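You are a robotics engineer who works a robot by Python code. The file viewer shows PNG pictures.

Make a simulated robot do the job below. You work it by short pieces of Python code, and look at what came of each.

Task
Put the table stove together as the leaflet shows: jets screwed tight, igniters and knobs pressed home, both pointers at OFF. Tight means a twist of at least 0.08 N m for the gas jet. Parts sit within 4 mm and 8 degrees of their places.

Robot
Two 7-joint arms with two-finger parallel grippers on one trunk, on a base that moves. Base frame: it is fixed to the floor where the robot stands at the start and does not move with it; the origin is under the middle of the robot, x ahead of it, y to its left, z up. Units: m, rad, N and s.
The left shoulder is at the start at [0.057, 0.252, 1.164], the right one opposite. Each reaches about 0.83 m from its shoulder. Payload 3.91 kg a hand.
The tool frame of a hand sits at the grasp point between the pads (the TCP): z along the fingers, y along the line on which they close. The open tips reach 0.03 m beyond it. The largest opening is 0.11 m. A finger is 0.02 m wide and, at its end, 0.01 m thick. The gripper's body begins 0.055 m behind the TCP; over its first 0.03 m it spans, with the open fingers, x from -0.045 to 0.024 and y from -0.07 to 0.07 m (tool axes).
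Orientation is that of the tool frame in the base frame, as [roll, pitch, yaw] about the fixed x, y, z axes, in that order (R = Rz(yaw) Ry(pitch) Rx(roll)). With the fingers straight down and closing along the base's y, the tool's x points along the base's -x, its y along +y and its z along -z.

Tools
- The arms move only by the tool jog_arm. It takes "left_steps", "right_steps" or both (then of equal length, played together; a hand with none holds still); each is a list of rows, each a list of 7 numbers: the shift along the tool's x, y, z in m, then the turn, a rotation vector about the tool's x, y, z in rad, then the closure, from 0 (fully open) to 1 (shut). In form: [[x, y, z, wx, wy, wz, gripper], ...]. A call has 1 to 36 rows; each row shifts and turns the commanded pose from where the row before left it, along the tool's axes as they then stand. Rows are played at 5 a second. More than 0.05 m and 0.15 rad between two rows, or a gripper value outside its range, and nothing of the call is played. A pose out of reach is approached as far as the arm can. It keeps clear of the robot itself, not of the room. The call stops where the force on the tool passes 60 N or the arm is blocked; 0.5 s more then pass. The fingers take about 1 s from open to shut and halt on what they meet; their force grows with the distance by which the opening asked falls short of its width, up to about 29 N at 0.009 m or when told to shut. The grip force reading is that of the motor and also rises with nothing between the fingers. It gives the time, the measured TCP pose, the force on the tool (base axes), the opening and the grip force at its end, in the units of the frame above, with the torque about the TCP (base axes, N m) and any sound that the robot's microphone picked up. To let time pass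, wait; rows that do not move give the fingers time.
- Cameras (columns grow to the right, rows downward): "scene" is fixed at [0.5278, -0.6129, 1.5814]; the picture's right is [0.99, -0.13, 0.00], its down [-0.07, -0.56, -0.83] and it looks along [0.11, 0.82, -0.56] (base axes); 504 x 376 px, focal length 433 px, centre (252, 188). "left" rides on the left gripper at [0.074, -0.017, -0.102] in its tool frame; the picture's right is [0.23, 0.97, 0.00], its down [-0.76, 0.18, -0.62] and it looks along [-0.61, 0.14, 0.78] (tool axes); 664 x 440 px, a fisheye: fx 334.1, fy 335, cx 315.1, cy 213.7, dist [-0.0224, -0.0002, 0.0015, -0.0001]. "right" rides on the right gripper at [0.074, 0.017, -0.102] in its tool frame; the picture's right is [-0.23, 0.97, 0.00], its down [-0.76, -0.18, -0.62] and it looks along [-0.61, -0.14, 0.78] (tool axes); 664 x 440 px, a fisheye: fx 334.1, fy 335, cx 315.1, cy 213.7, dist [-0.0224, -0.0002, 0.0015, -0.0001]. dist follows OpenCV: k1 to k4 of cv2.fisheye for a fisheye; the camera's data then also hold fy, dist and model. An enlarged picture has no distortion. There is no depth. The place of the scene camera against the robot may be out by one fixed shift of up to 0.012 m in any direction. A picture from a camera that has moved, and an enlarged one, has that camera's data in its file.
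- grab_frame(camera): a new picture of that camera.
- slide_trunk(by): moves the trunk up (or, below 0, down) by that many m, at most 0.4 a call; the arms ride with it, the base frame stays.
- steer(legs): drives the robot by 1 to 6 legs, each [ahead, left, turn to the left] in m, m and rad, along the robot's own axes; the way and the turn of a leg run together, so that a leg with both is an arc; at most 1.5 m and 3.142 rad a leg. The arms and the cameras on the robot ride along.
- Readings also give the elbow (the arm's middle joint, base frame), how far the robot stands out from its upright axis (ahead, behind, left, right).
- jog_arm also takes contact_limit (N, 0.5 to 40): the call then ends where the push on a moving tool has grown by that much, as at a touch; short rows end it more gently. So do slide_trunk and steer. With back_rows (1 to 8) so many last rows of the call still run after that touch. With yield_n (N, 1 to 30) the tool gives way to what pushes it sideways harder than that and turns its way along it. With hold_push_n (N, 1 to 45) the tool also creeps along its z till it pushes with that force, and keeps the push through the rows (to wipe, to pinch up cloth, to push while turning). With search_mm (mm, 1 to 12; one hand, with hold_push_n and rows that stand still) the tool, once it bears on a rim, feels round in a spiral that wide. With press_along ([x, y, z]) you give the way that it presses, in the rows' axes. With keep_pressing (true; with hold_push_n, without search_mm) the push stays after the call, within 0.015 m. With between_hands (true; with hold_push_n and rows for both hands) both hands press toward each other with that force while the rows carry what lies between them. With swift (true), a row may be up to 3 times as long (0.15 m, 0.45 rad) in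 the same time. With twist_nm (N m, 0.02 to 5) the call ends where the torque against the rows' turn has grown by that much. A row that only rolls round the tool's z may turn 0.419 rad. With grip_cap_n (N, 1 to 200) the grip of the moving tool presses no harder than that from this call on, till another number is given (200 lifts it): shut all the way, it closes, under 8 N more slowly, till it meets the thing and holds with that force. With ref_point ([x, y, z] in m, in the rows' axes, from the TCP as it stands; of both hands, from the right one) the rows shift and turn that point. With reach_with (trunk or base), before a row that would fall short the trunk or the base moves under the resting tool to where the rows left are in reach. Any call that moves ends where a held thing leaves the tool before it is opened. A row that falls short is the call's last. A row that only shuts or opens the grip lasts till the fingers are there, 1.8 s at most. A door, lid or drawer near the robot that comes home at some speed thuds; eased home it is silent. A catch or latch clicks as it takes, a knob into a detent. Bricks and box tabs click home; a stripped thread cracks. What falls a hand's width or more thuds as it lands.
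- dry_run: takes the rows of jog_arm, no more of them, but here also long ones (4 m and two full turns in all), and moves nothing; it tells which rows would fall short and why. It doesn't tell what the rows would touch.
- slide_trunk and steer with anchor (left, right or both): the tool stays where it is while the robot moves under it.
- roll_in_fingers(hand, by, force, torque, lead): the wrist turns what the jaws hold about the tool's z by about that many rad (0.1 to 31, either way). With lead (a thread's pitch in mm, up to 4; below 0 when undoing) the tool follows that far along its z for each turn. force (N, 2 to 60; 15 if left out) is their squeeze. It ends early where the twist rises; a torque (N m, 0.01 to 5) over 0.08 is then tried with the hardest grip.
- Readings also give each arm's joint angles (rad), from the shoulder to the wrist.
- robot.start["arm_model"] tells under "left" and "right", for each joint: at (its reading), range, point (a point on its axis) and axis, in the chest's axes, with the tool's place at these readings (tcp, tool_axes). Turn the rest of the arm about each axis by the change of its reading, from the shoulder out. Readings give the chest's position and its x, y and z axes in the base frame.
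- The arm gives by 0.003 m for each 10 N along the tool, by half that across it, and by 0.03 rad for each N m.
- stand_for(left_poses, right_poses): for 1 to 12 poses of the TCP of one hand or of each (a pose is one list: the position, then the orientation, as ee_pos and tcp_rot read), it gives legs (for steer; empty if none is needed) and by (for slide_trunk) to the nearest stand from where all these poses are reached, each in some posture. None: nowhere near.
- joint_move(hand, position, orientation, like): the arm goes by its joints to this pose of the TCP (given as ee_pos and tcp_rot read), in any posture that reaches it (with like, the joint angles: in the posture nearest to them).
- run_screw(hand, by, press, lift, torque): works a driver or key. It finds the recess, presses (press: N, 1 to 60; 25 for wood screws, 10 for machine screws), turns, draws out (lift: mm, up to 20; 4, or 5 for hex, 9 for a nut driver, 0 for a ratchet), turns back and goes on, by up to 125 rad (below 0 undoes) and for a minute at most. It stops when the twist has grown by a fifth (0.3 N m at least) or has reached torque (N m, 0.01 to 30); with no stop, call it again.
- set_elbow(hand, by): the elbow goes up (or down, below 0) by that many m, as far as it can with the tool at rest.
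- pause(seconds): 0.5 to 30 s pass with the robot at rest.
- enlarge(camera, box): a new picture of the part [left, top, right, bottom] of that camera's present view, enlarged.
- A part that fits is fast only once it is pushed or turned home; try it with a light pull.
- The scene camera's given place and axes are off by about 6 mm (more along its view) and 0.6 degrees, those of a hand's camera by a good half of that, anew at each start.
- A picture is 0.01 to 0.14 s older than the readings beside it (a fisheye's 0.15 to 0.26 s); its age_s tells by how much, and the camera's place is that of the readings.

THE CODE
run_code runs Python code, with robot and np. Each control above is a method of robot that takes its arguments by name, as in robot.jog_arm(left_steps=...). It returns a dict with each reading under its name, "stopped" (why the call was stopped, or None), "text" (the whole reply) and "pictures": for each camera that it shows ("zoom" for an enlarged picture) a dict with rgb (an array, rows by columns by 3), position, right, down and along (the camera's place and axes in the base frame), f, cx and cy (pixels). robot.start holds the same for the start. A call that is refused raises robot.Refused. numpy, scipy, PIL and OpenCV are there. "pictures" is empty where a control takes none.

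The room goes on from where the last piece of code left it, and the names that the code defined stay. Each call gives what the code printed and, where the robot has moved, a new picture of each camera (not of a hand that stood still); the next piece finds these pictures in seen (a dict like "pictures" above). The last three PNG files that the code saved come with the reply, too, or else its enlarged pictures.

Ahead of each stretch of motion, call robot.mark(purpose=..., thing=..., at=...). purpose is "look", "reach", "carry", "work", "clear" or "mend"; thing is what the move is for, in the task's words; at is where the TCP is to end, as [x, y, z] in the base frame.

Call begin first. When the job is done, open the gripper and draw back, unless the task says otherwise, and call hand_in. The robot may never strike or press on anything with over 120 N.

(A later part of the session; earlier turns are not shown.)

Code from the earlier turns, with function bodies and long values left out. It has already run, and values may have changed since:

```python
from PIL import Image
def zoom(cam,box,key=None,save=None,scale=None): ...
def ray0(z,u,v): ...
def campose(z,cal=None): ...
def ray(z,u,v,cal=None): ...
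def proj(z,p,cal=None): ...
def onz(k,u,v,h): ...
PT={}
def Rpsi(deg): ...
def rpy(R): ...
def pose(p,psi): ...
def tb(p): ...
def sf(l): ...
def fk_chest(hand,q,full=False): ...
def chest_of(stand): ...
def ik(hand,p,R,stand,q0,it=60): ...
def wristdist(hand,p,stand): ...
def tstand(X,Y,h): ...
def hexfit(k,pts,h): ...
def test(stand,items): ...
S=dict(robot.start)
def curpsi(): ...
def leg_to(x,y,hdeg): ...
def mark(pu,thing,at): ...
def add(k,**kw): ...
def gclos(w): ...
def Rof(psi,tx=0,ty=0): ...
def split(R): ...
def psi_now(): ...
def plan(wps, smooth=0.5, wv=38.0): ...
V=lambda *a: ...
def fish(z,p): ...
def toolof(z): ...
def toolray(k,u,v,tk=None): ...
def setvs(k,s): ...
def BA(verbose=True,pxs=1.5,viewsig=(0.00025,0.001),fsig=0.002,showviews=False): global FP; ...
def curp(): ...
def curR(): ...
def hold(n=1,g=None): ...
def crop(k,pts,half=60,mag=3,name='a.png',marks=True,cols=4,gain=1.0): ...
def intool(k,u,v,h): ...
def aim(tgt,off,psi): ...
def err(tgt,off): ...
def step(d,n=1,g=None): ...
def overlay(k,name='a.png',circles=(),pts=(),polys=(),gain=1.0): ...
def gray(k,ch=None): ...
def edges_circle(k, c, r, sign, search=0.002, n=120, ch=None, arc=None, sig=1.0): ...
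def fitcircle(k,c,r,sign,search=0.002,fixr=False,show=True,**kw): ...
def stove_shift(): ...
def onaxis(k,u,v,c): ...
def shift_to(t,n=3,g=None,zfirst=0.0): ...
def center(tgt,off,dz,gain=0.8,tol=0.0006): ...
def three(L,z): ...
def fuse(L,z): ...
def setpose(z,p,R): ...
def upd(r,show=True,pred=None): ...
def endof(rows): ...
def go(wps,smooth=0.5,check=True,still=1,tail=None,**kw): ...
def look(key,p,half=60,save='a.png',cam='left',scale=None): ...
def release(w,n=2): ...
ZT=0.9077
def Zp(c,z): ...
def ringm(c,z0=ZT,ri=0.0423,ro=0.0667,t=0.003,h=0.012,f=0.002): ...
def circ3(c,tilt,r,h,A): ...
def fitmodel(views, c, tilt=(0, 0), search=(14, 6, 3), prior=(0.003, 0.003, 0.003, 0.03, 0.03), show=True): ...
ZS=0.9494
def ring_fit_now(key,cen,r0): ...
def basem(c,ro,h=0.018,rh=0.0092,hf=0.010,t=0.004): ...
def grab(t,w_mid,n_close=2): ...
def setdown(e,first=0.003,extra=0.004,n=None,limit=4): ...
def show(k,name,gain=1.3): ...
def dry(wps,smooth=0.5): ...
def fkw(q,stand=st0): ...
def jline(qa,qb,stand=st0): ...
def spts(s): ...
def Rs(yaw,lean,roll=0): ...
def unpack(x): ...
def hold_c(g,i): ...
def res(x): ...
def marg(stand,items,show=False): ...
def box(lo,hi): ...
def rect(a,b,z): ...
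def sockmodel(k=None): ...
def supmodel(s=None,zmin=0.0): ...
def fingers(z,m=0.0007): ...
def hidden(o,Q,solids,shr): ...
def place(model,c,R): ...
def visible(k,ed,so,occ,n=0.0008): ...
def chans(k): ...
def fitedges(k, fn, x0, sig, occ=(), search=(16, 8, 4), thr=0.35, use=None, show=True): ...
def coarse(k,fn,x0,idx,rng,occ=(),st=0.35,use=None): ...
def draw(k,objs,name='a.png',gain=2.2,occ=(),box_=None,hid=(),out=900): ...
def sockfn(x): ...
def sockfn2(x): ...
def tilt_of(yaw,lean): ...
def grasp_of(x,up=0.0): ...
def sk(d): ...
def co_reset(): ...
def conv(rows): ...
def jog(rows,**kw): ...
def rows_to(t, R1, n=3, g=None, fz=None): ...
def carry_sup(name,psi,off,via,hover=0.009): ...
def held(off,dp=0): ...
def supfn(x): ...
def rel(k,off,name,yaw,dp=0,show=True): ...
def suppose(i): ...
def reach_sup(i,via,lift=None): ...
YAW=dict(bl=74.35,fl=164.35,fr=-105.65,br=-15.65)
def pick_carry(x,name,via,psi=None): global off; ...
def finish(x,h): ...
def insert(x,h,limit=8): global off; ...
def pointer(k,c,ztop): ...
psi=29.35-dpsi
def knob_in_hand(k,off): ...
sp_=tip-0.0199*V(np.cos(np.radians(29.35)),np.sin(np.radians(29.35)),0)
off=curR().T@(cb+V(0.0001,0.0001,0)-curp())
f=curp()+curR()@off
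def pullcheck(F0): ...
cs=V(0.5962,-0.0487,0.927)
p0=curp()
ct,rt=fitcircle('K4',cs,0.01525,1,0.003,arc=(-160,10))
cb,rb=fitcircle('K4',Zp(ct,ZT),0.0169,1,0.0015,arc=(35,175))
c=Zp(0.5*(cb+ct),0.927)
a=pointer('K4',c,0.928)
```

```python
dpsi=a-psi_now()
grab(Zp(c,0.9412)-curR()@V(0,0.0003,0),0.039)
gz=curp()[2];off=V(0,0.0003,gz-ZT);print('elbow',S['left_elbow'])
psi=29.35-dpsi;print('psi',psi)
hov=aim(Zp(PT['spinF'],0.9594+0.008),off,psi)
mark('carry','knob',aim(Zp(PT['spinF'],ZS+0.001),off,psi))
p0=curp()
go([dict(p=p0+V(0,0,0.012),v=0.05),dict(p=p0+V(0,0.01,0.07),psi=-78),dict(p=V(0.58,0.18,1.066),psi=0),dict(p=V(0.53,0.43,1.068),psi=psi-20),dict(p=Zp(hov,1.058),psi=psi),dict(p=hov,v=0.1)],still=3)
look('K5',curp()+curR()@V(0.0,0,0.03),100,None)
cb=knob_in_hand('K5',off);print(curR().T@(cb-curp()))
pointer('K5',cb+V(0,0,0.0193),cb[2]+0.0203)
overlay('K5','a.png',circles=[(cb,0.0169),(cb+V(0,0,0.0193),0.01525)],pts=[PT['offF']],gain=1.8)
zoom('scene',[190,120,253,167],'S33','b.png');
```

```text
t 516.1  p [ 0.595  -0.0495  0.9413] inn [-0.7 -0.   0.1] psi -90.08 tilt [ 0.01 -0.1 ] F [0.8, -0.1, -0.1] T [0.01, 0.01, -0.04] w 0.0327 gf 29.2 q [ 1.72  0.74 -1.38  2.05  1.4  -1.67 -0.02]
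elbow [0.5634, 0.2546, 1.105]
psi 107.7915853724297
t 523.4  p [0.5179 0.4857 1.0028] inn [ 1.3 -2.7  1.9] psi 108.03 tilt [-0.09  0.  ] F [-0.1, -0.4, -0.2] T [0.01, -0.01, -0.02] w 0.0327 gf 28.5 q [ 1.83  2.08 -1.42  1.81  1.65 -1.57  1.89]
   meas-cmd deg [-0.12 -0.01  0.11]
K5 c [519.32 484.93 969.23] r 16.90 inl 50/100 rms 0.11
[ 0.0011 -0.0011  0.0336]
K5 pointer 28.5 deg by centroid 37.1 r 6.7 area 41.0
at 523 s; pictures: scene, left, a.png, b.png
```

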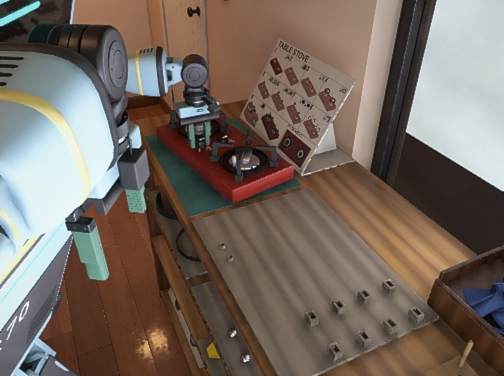

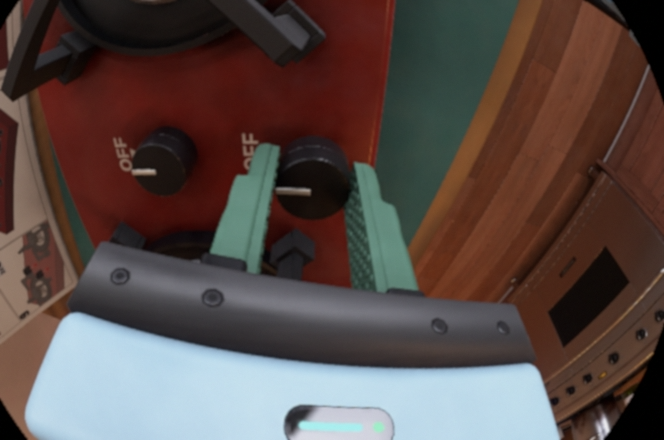

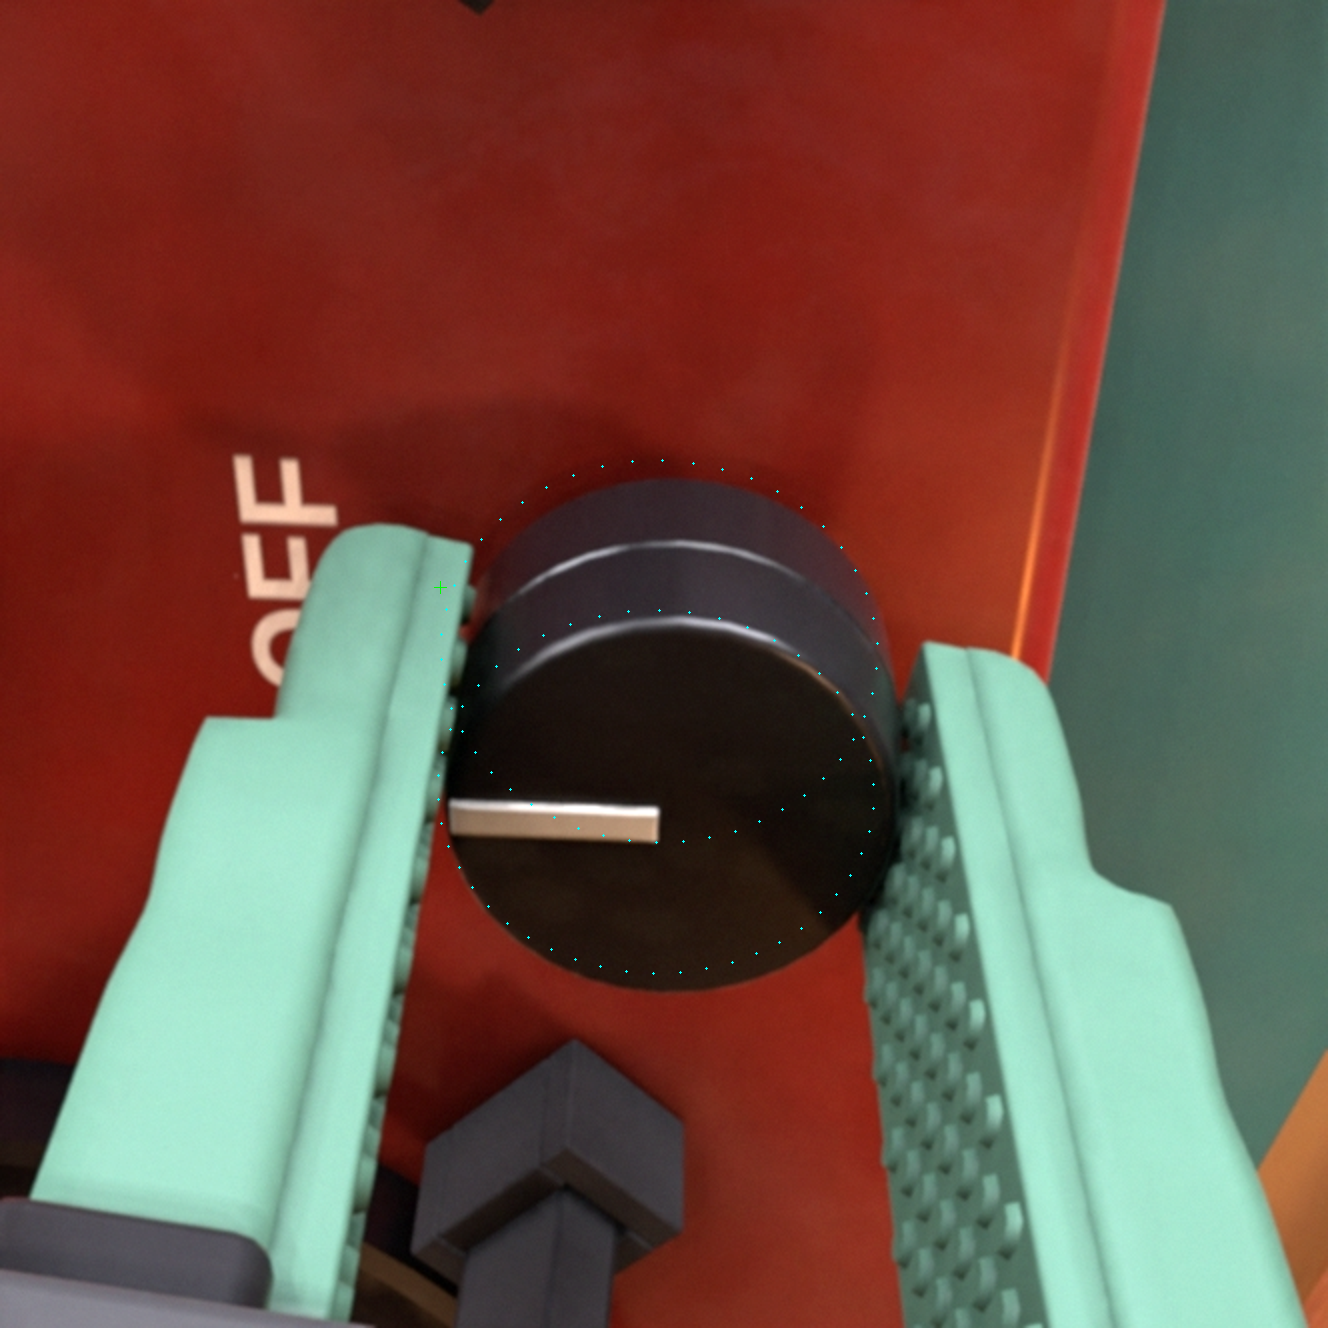

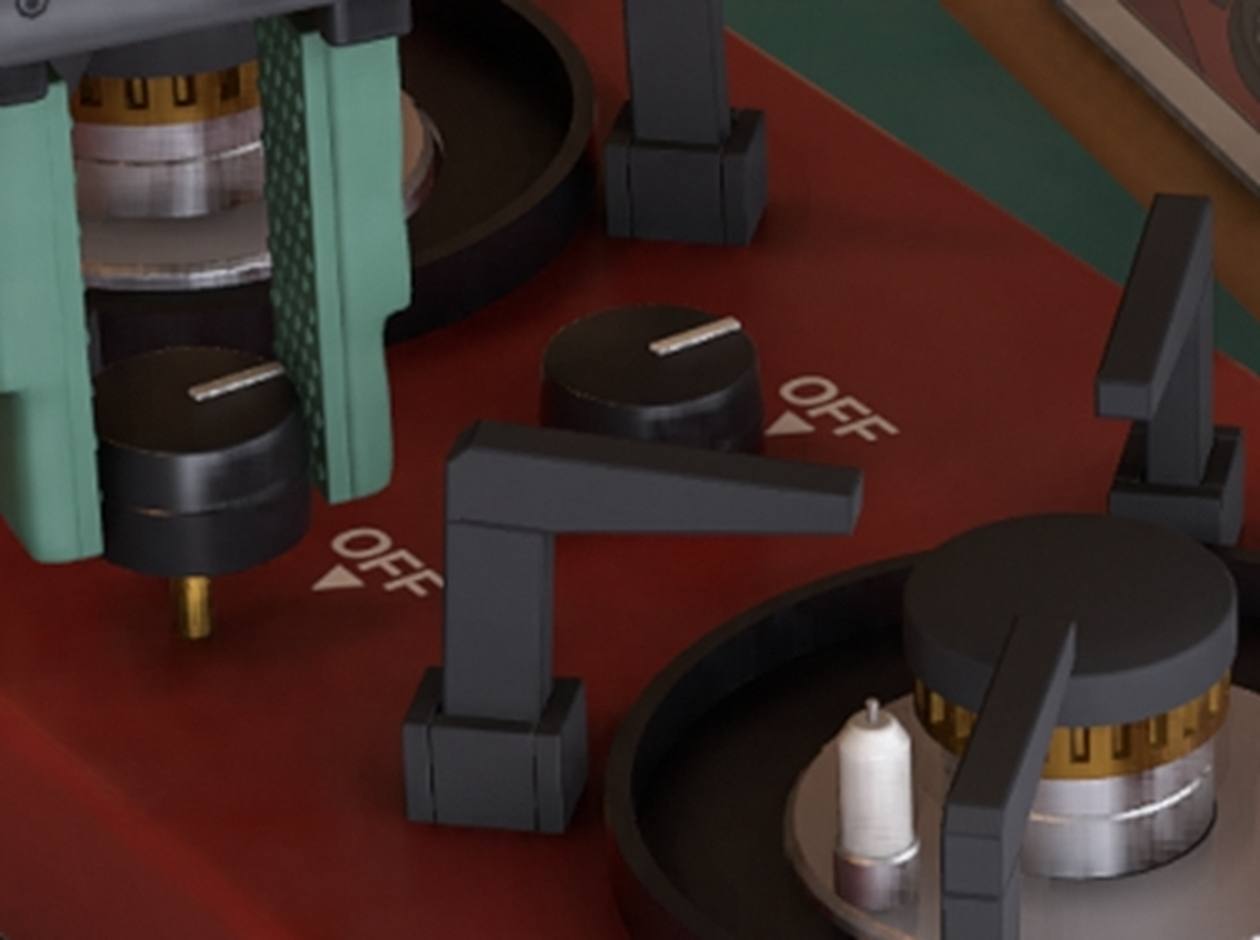

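```python
u29=V(np.cos(np.radians(29.35)),np.sin(np.radians(29.35)),0)
ref=[onz('K2',*p,ZS)-sp_ for p in ((1068,492),(944,508),(958,522))]
now=[onz('K5',*p,ZS) for p in ((233,456),(337,527),(335,507))]
sps=np.array([n-r for n,r in zip(now,ref)]);print(sps*1000);spF=sps.mean(0)
zb=(curp()+curR()@off)[2]
pin=onz('K5',658,826,zb+0.0203)-0.001*u29;print('by rib',pin*1000)
ct,rt=fitcircle('K5',Zp(pin,zb+0.0193),0.0155,0,0.0012,arc=(psi-55,psi+85))
cs_,rs_=fitcircle('K5',Zp(pin,zb+0.010),0.0167,0,0.0008,arc=(psi+140,psi+245),fixr=True)
s0=onz('S27',190,567,0.9594);sk_=onz('S33',194,394,zb+0.0203)-0.001*u29
print('scene knob-spindle',(sk_-s0)*1000,'hand',(pin-spF)*1000,(ct-spF)*1000,(cs_-spF)*1000)
```

```text
[[516.2204 487.8441 949.4   ]
 [516.0498 488.0598 949.4   ]
 [516.0663 487.9451 949.4   ]]
by rib [517.7343 485.3815 989.5345]
K5 c [517.68 485.54 988.53] r 15.65 inl 109/113 rms 0.03
K5 c [517.88 485.29 979.23] r 16.70 inl 100/117 rms 0.06
scene knob-spindle [ 1.4735 -4.3601 30.1345] hand [ 1.6221 -2.5681 40.1345] [ 1.5701 -2.4057 39.1345] [ 1.7629 -2.6587 29.8345]
at 523 s; pictures: none, as the robot has not moved
```

```python
cb=Zp((pin+ct+cs_)/3,zb);off=curR().T@(cb-curp())
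mark('work','knob',aim(Zp(PT['spinF'],ZS+0.001),off,psi))
e=err(Zp(spF+V(0,0.0003,0),ZS),off)/1000
setdown(e,first=0.003,extra=0.003,n=7,limit=4)
f=curp()+curR()@off;d=f[2]-ZS;print('knob bottom above stove top mm %.1f'%(d*1000),(f-spF)[:2]*1000)
if d<0.004:
    jog(hold(7),hold_push_n=14)
    f=curp()+curR()@off;print('knob bottom mm %.1f'%((f[2]-ZS)*1000))
zoom('scene',[190,120,253,167],'S34',None);draw('S34',[],'a.png',gain=1.5,box_=(0,250,900,750))
```

```text
part-target mm [ 1.65 -2.84 19.83]
t 525.1 STOP p [0.5164 0.4889 0.9912] inn None psi 107.98 tilt [-0.17  0.02] F [0.1, -2.9, -0.6] T [-0.08, -0.02, 0.01] w 0.0327 gf 29.0 q [ 1.85  2.09 -1.47  1.81  1.64 -1.54  1.88]
    stopped in row 6 (left hand): the force on the tool changed by as much as was asked; the commanded pose now lies on the row's line, as far along as the tool got
knob bottom above stove top mm 8.2 [0.1295 0.5834]
at 525 s; pictures: scene, left, a.png
```

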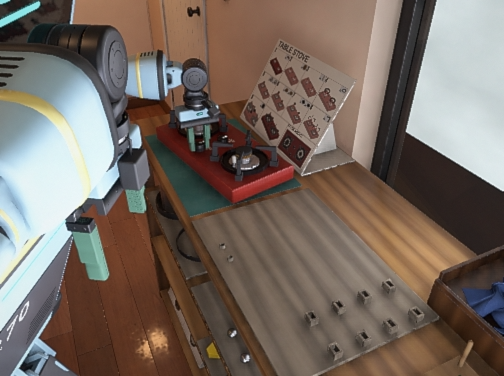

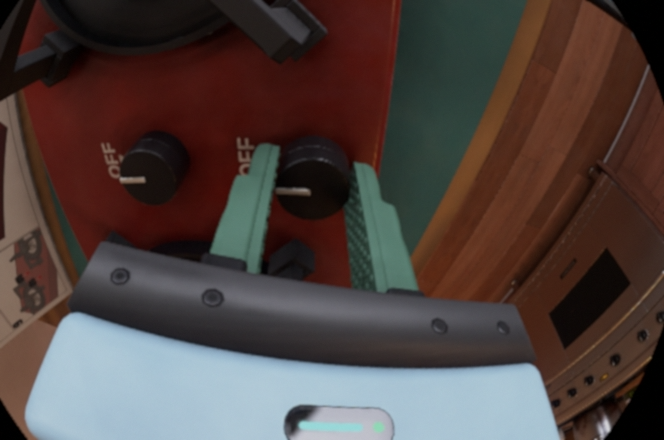

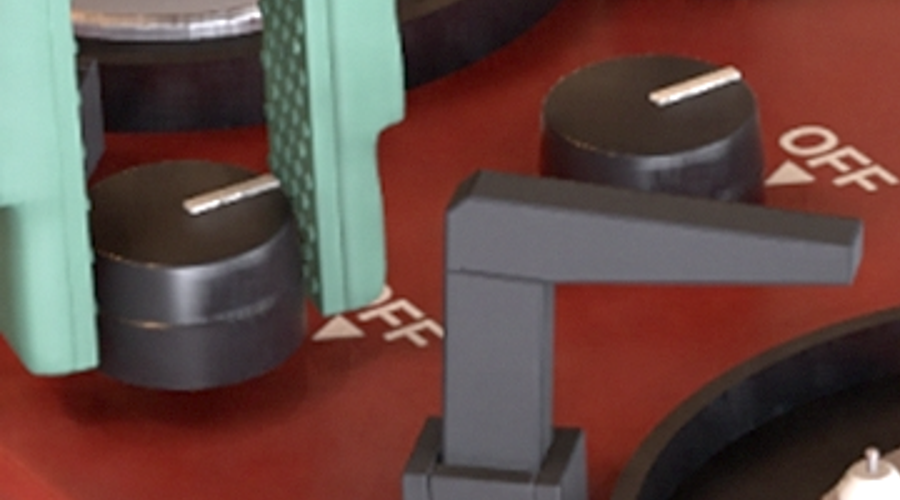

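```python
jog(step([0,-0.0008,-0.0005],1)+step([0,0,-0.011],5),contact_limit=5)
f=curp()+curR()@off;d=f[2]-ZS;print('knob bottom above stove top mm %.1f'%(d*1000),(f-spF)[:2]*1000)
if d<0.004:
    jog(hold(7),hold_push_n=14)
    f=curp()+curR()@off;print('knob bottom mm %.1f'%((f[2]-ZS)*1000))
```

```text
t 527.0 STOP p [0.5169 0.4884 0.9835] inn None psi 107.99 tilt [-0.18  0.05] F [-0.7, -4.2, -2.8] T [-0.08, 0.01, 0.03] w 0.0327 gf 28.9 q [ 1.84  2.09 -1.48  1.81  1.63 -1.52  1.88]
    heard: snap | stopped in row 6 (left hand): the force on the tool changed by as much as was asked; the commanded pose now lies on the row's line, as far along as the tool got
knob bottom above stove top mm 0.5 [0.6058 0.1365]
t 528.5  p [0.5168 0.4885 0.9834] inn None psi 108.01 tilt [-0.17 -0.05] F [-0.8, -3.8, 13.3] T [-0.08, 0.06, 0.05] w 0.0327 gf 28.5 q [ 1.84  2.08 -1.49  1.8   1.64 -1.51  1.88]
knob bottom mm 0.4
at 529 s; pictures: scene, left
```

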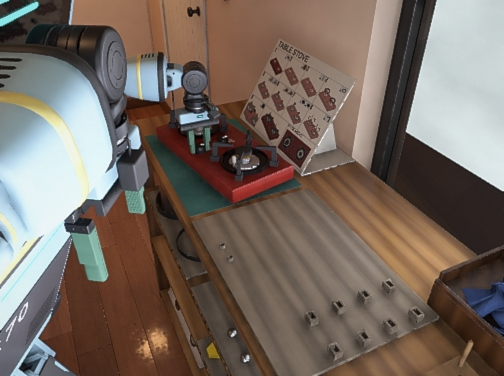

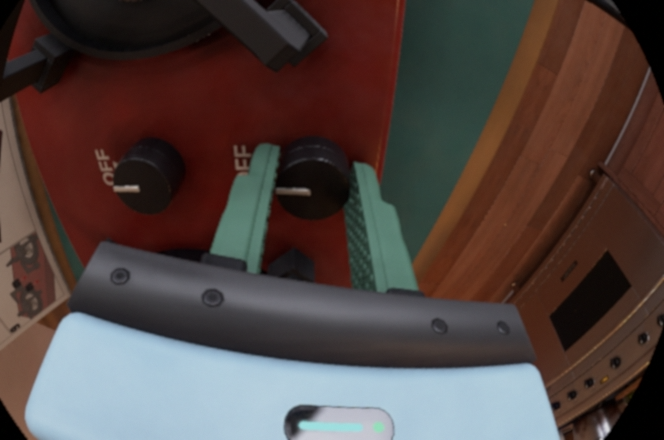

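```python
jog(step([0,-0.0006,13.3/2050],2)+hold(3))
Fz=S['left_mean force'][2];print('mean',S['left_mean force'])
if Fz>-1.5:
    jog(step([0,0,min(0.0014,(Fz+2.0)/2800)],1)+hold(3));print('mean',S['left_mean force'])
f=curp()+curR()@off;print('knob bottom mm %.1f'%((f[2]-ZS)*1000))
```

```text
t 529.6  p [0.5164 0.4884 0.9854] inn [-0.7  0.7 -6.7] psi 108.05 tilt [-0.16  0.08] F [0.2, -2.2, -0.6] T [-0.09, 0.0, 0.03] w 0.0327 gf 29.0 q [ 1.84  2.09 -1.48  1.81  1.64 -1.51  1.88]
mean [-0.33, -2.84, -0.46]
t 530.5  p [0.5162 0.4886 0.9832] inn None psi 108.05 tilt [-0.15  0.07] F [0.0, -3.3, 0.2] T [-0.05, -0.03, 0.02] w 0.0327 gf 28.8 q [ 1.84  2.09 -1.48  1.81  1.64 -1.51  1.88]
mean [-0.74, -2.85, -0.19]
knob bottom mm 0.3
at 531 s; pictures: scene
```

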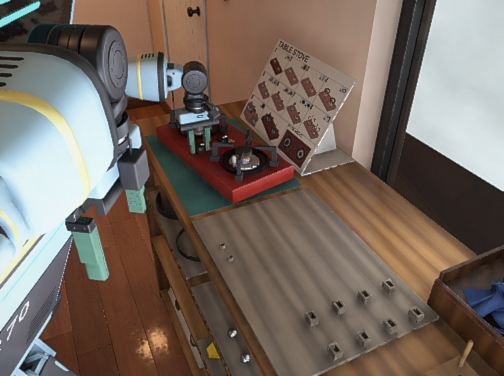

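```python
jog(step([0,0,0.0008],1)+hold(3));print('mean',S['left_mean force'])
f=curp()+curR()@off;print('knob bottom mm %.1f'%((f[2]-ZS)*1000))
```

```text
t 531.4  p [0.5162 0.4884 0.9832] inn None psi 108.00 tilt [-0.16  0.08] F [-0.6, -3.4, -2.5] T [-0.06, -0.03, 0.06] w 0.0327 gf 29.1 q [ 1.84  2.09 -1.48  1.81  1.64 -1.51  1.88]
mean [-0.52, -3.4, -2.79]
knob bottom mm 0.2
at 531 s; pictures: scene
```

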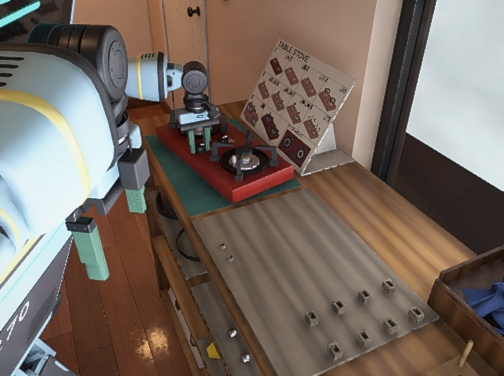

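```python
endp=V(0.47,0.45,1.14)
mark('clear','knob',endp)
release(0.046,2)
p0=curp()
go([dict(p=Zp(p0,1.052),v=0.12),dict(p=V(0.495,0.47,1.11),psi=70,w=0.08),dict(p=endp,psi=32,w=0.11)],still=3)
look('F1',Zp(PT['ringL'],0.98),85,None);look('F2',Zp(PT['ringS'],0.98),85,None);look('F3',V(0.551,0.508,0.965),60,None)
draw('F1',[],'a.png',gain=1.8,out=1000);draw('F2',[],'b.png',gain=1.8,out=1000)
zoom('scene',[155,95,300,203],'S35','c.png');
```

```text
t 532.6  p [0.5164 0.4884 0.9833] inn [ 0.3 -0.1  0.2] psi 108.00 tilt [-0.07 -0.02] F [0.8, 0.1, 1.4] T [0.0, 0.01, 0.02] w 0.0457 gf 0.0 q [ 1.84  2.09 -1.48  1.81  1.63 -1.51  1.88]
t 536.5  p [0.4703 0.4508 1.1406] inn [0.3 1.  0.7] psi 31.87 tilt [-0.02 -0.14] F [0.3, 0.1, 0.0] T [-0.01, 0.0, -0.04] w 0.1084 gf 0.0 q [ 1.57  2.25 -0.93  1.91  1.92 -1.77  0.6 ]
   meas-cmd deg [-0.01 -0.17 -0.06]
at 537 s; pictures: scene, left, a.png, b.png, c.png
```

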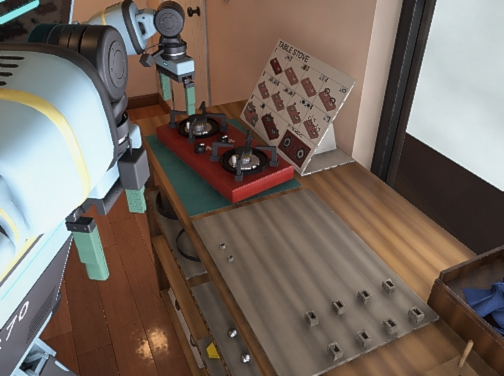

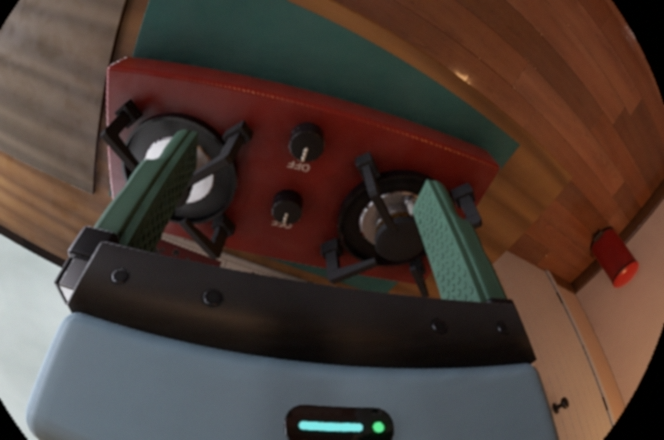

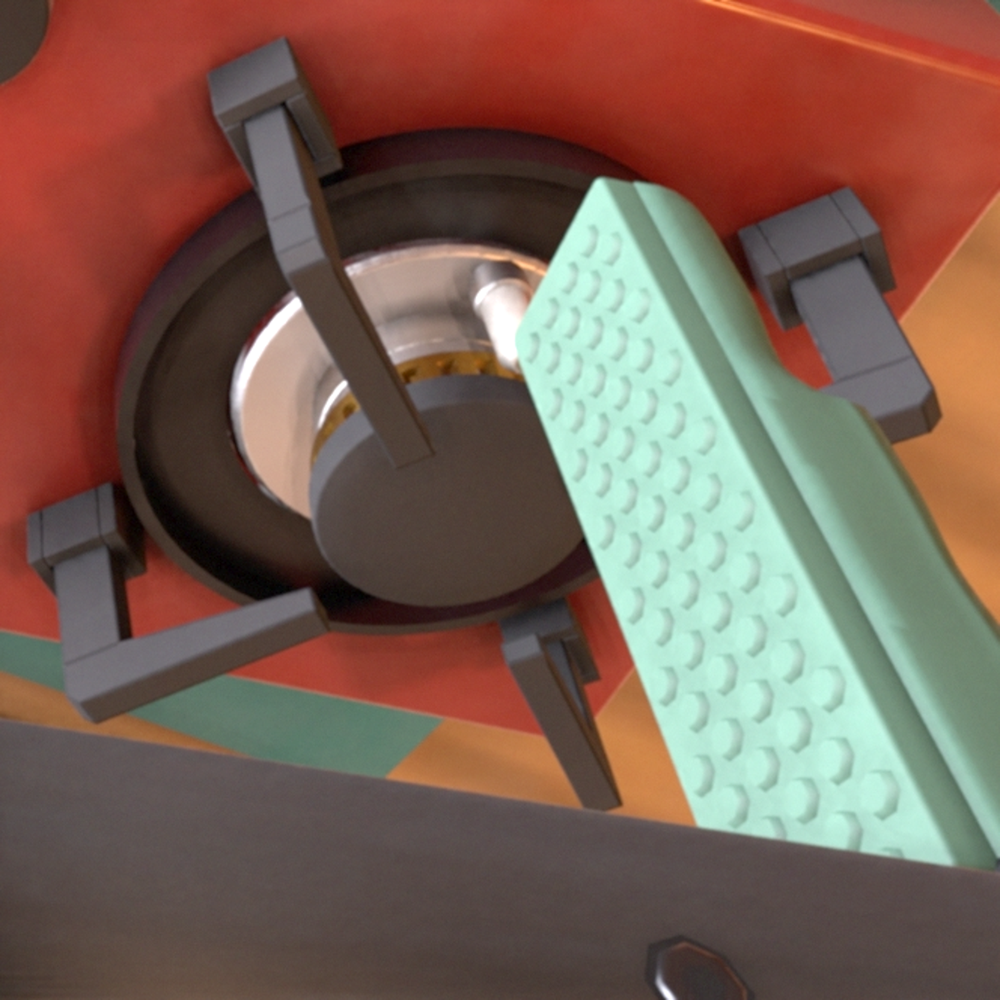

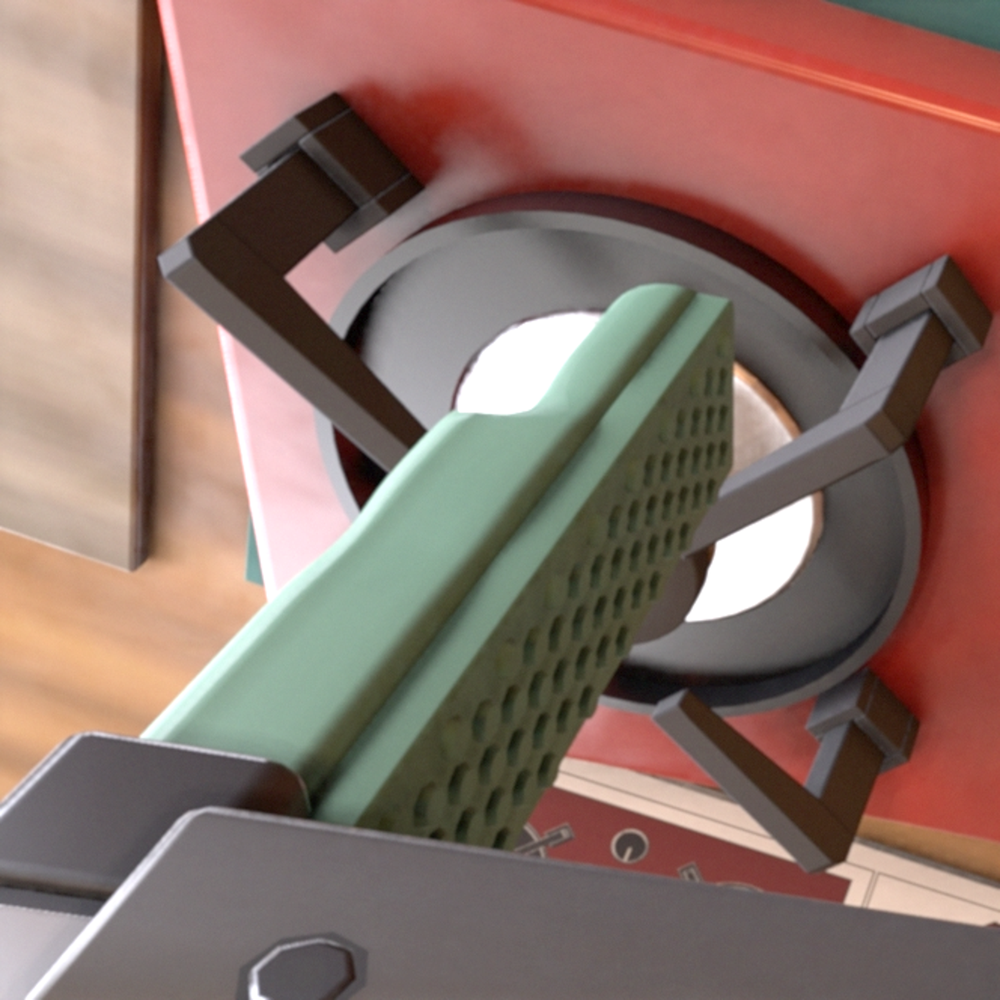

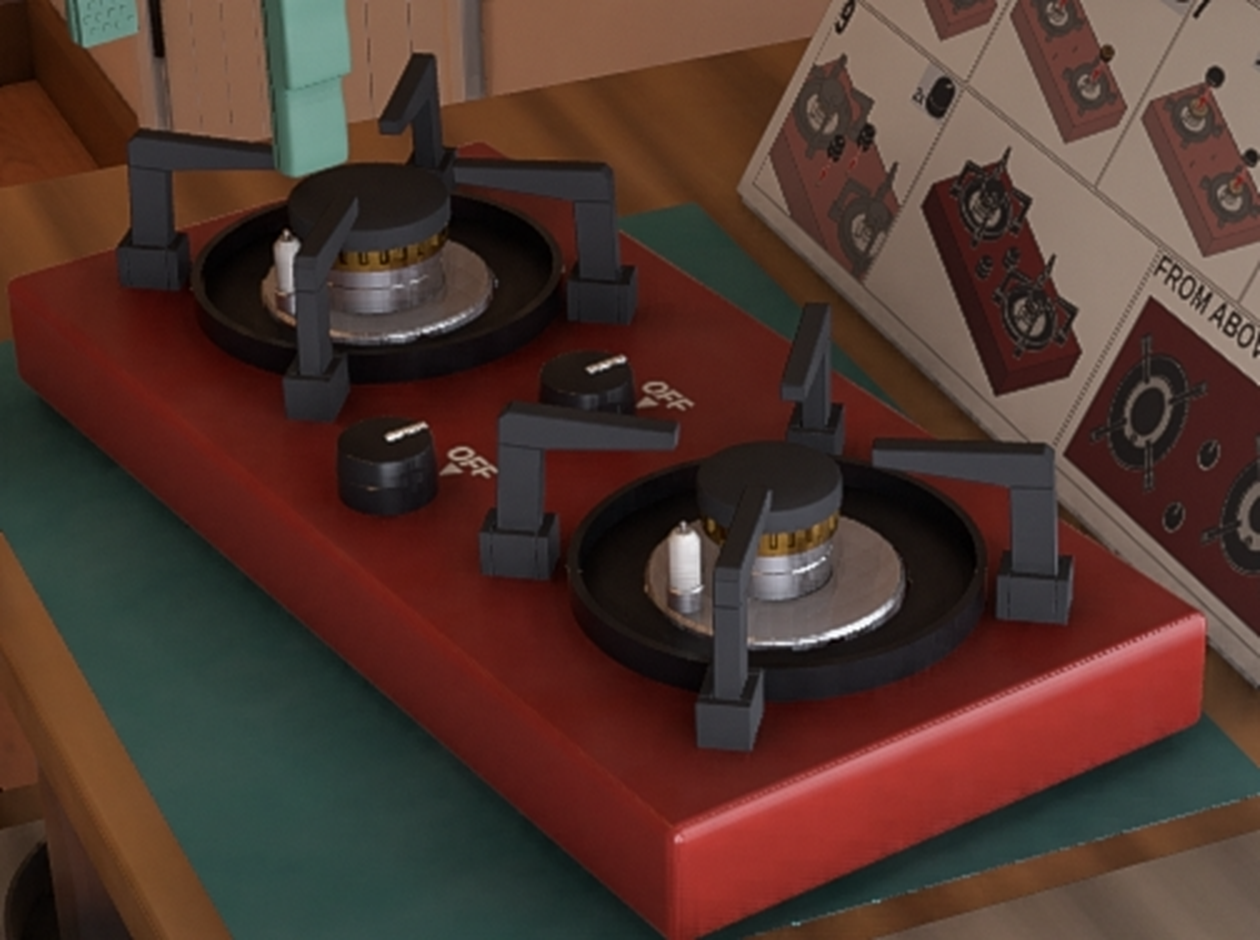

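```python
zoom('scene',[160,92,244,155],'S36',None);zoom('scene',[205,125,289,188],'S37',None)
for n in ['hL_bl','hL_fl','hL_fr','hL_br','hS_bl','hS_fl','hS_fr','hS_br']:
    k='S36' if n[1]=='L' else 'S37';ya=YAW[n[-2:]]
    x0=np.r_[PT[n][:2]*1000,949.4,ya+180,4,0]
    so=sockfn(np.r_[PT[n]*1000,ya])[1]
    x=fitedges(k,supfn,x0,[0.7,0.2,2,1,2,1],occ=so,search=(14,8,4),show=False)
    print(n,'foot off mm',np.round(x[:3]-x0[:3],1),'yaw err %.1f lean %.1f roll %.1f'%(x[3]-x0[3],x[4],x[5]))
for n in ('spinF','spinB'):
    ct,rt=fitcircle('F3',Zp(PT[n],0.9695),0.0155,0,0.002,arc=(-40,110),fixr=True);pointer('F3',ct,0.9705)
for k,n,r in (('S36','ringL',0.0288),('S37','ringS',0.0228)):
    c_,r_=fitcircle(k,Zp(PT[n],0.990),r,0,0.003,arc=(10,170),fixr=True);print(n,'cap off mm',np.round((c_-PT[n])[:2]*1000,1))
try: stove_shift()
except Exception as ex: print(ex)
draw('F3',[],'a.png',gain=1.6,out=800);draw('S36',[],'b.png',gain=1.5,out=1000)
```

```text
hL_bl foot off mm [-0.1 -0.   0.2] yaw err 0.2 lean 2.9 roll 0.3
hL_fl foot off mm [-1.6 -0.   0.9] yaw err 4.0 lean 5.2 roll 1.2
hL_fr foot off mm [ 0.3  0.  -1.1] yaw err -0.0 lean 4.0 roll -0.7
hL_br foot off mm [-0.6  0.   0.9] yaw err 3.4 lean 1.1 roll -0.6
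hS_bl foot off mm [ 0.9 -0.  -0. ] yaw err 0.2 lean 2.0 roll 0.8
hS_fl foot off mm [-0.3  0.   0.3] yaw err 0.6 lean 3.4 roll -0.0
hS_fr foot off mm [ 0.2 -0.  -1.4] yaw err 0.2 lean 4.2 roll -1.0
hS_br foot off mm [1.  0.  0.3] yaw err 0.6 lean 3.0 roll -0.2
F3 c [516.81 488.23 969.5 ] r 15.50 inl 107/120 rms 0.07
F3 pointer 28.8 deg by centroid 26.1 r 7.3 area 34.1
F3 c [586.62 527.06 969.5 ] r 15.50 inl 108/118 rms 0.10
F3 pointer 29.6 deg by centroid 28.0 r 7.1 area 34.9
S36 c [516.1  629.89 990.  ] r 28.80 inl 50/91 rms 0.18
ringL cap off mm [-0.8 -1.5]
S37 c [636.13 412.91 990.  ] r 22.80 inl 95/106 rms 0.14
ringS cap off mm [-2.   0.1]
stove shift px (0.47 mm each) [(-19.0, -14.01, 0.17), (-0.01, 0.0, 1.0), (-0.01, 0.52, 0.65), (-0.22, -0.19, 0.66), (0.13, 0.18, 0.44)]
at 537 s; pictures: a.png, b.png
```

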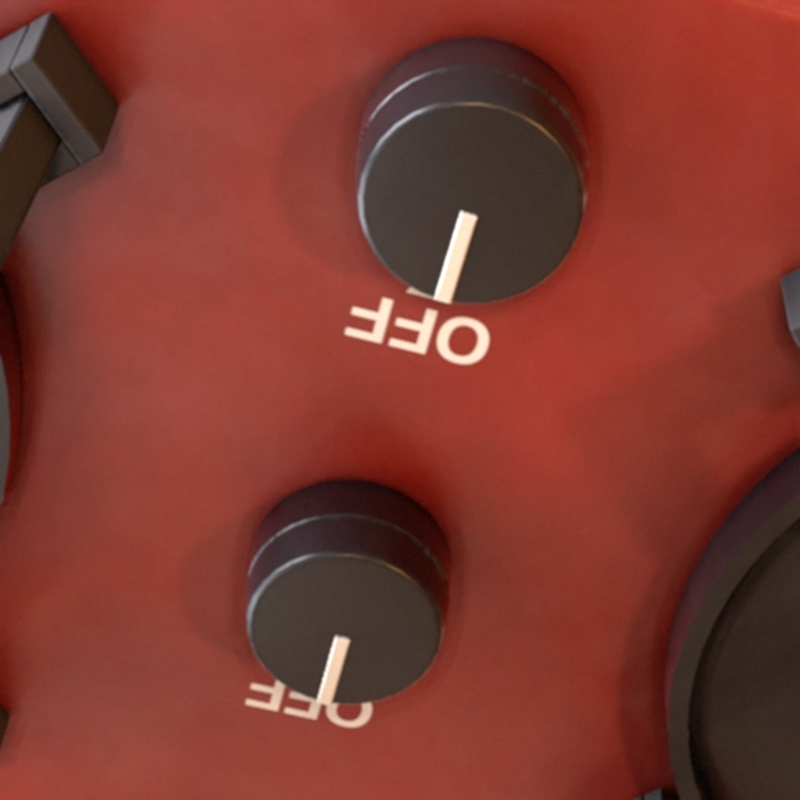

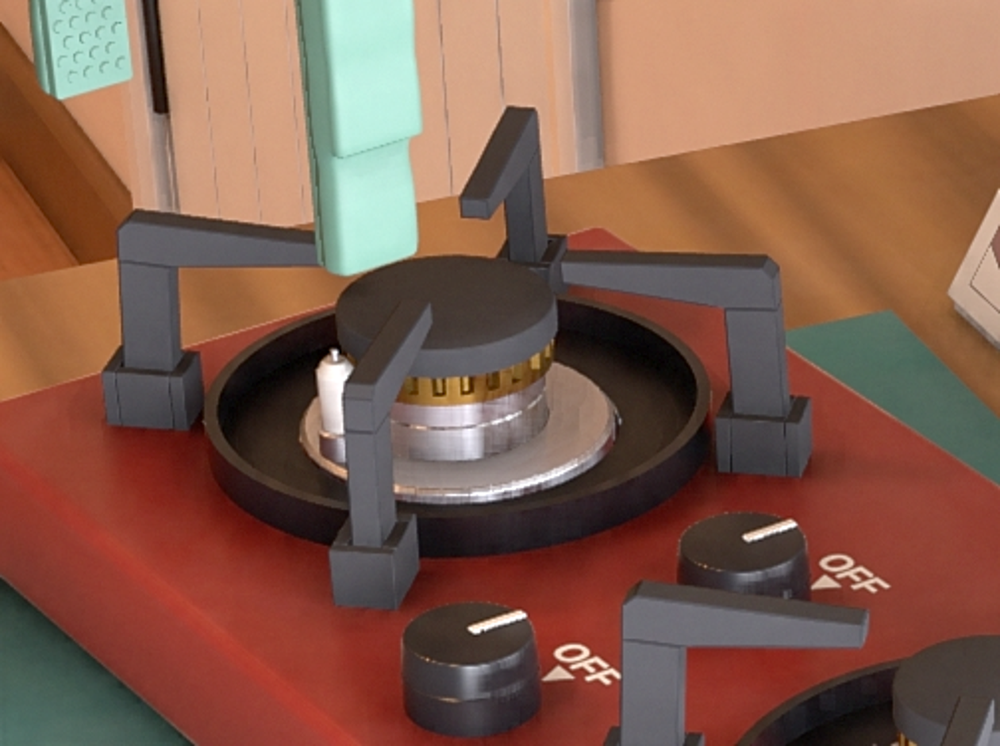

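Request:
hand_in()

```text
Handed in.
```

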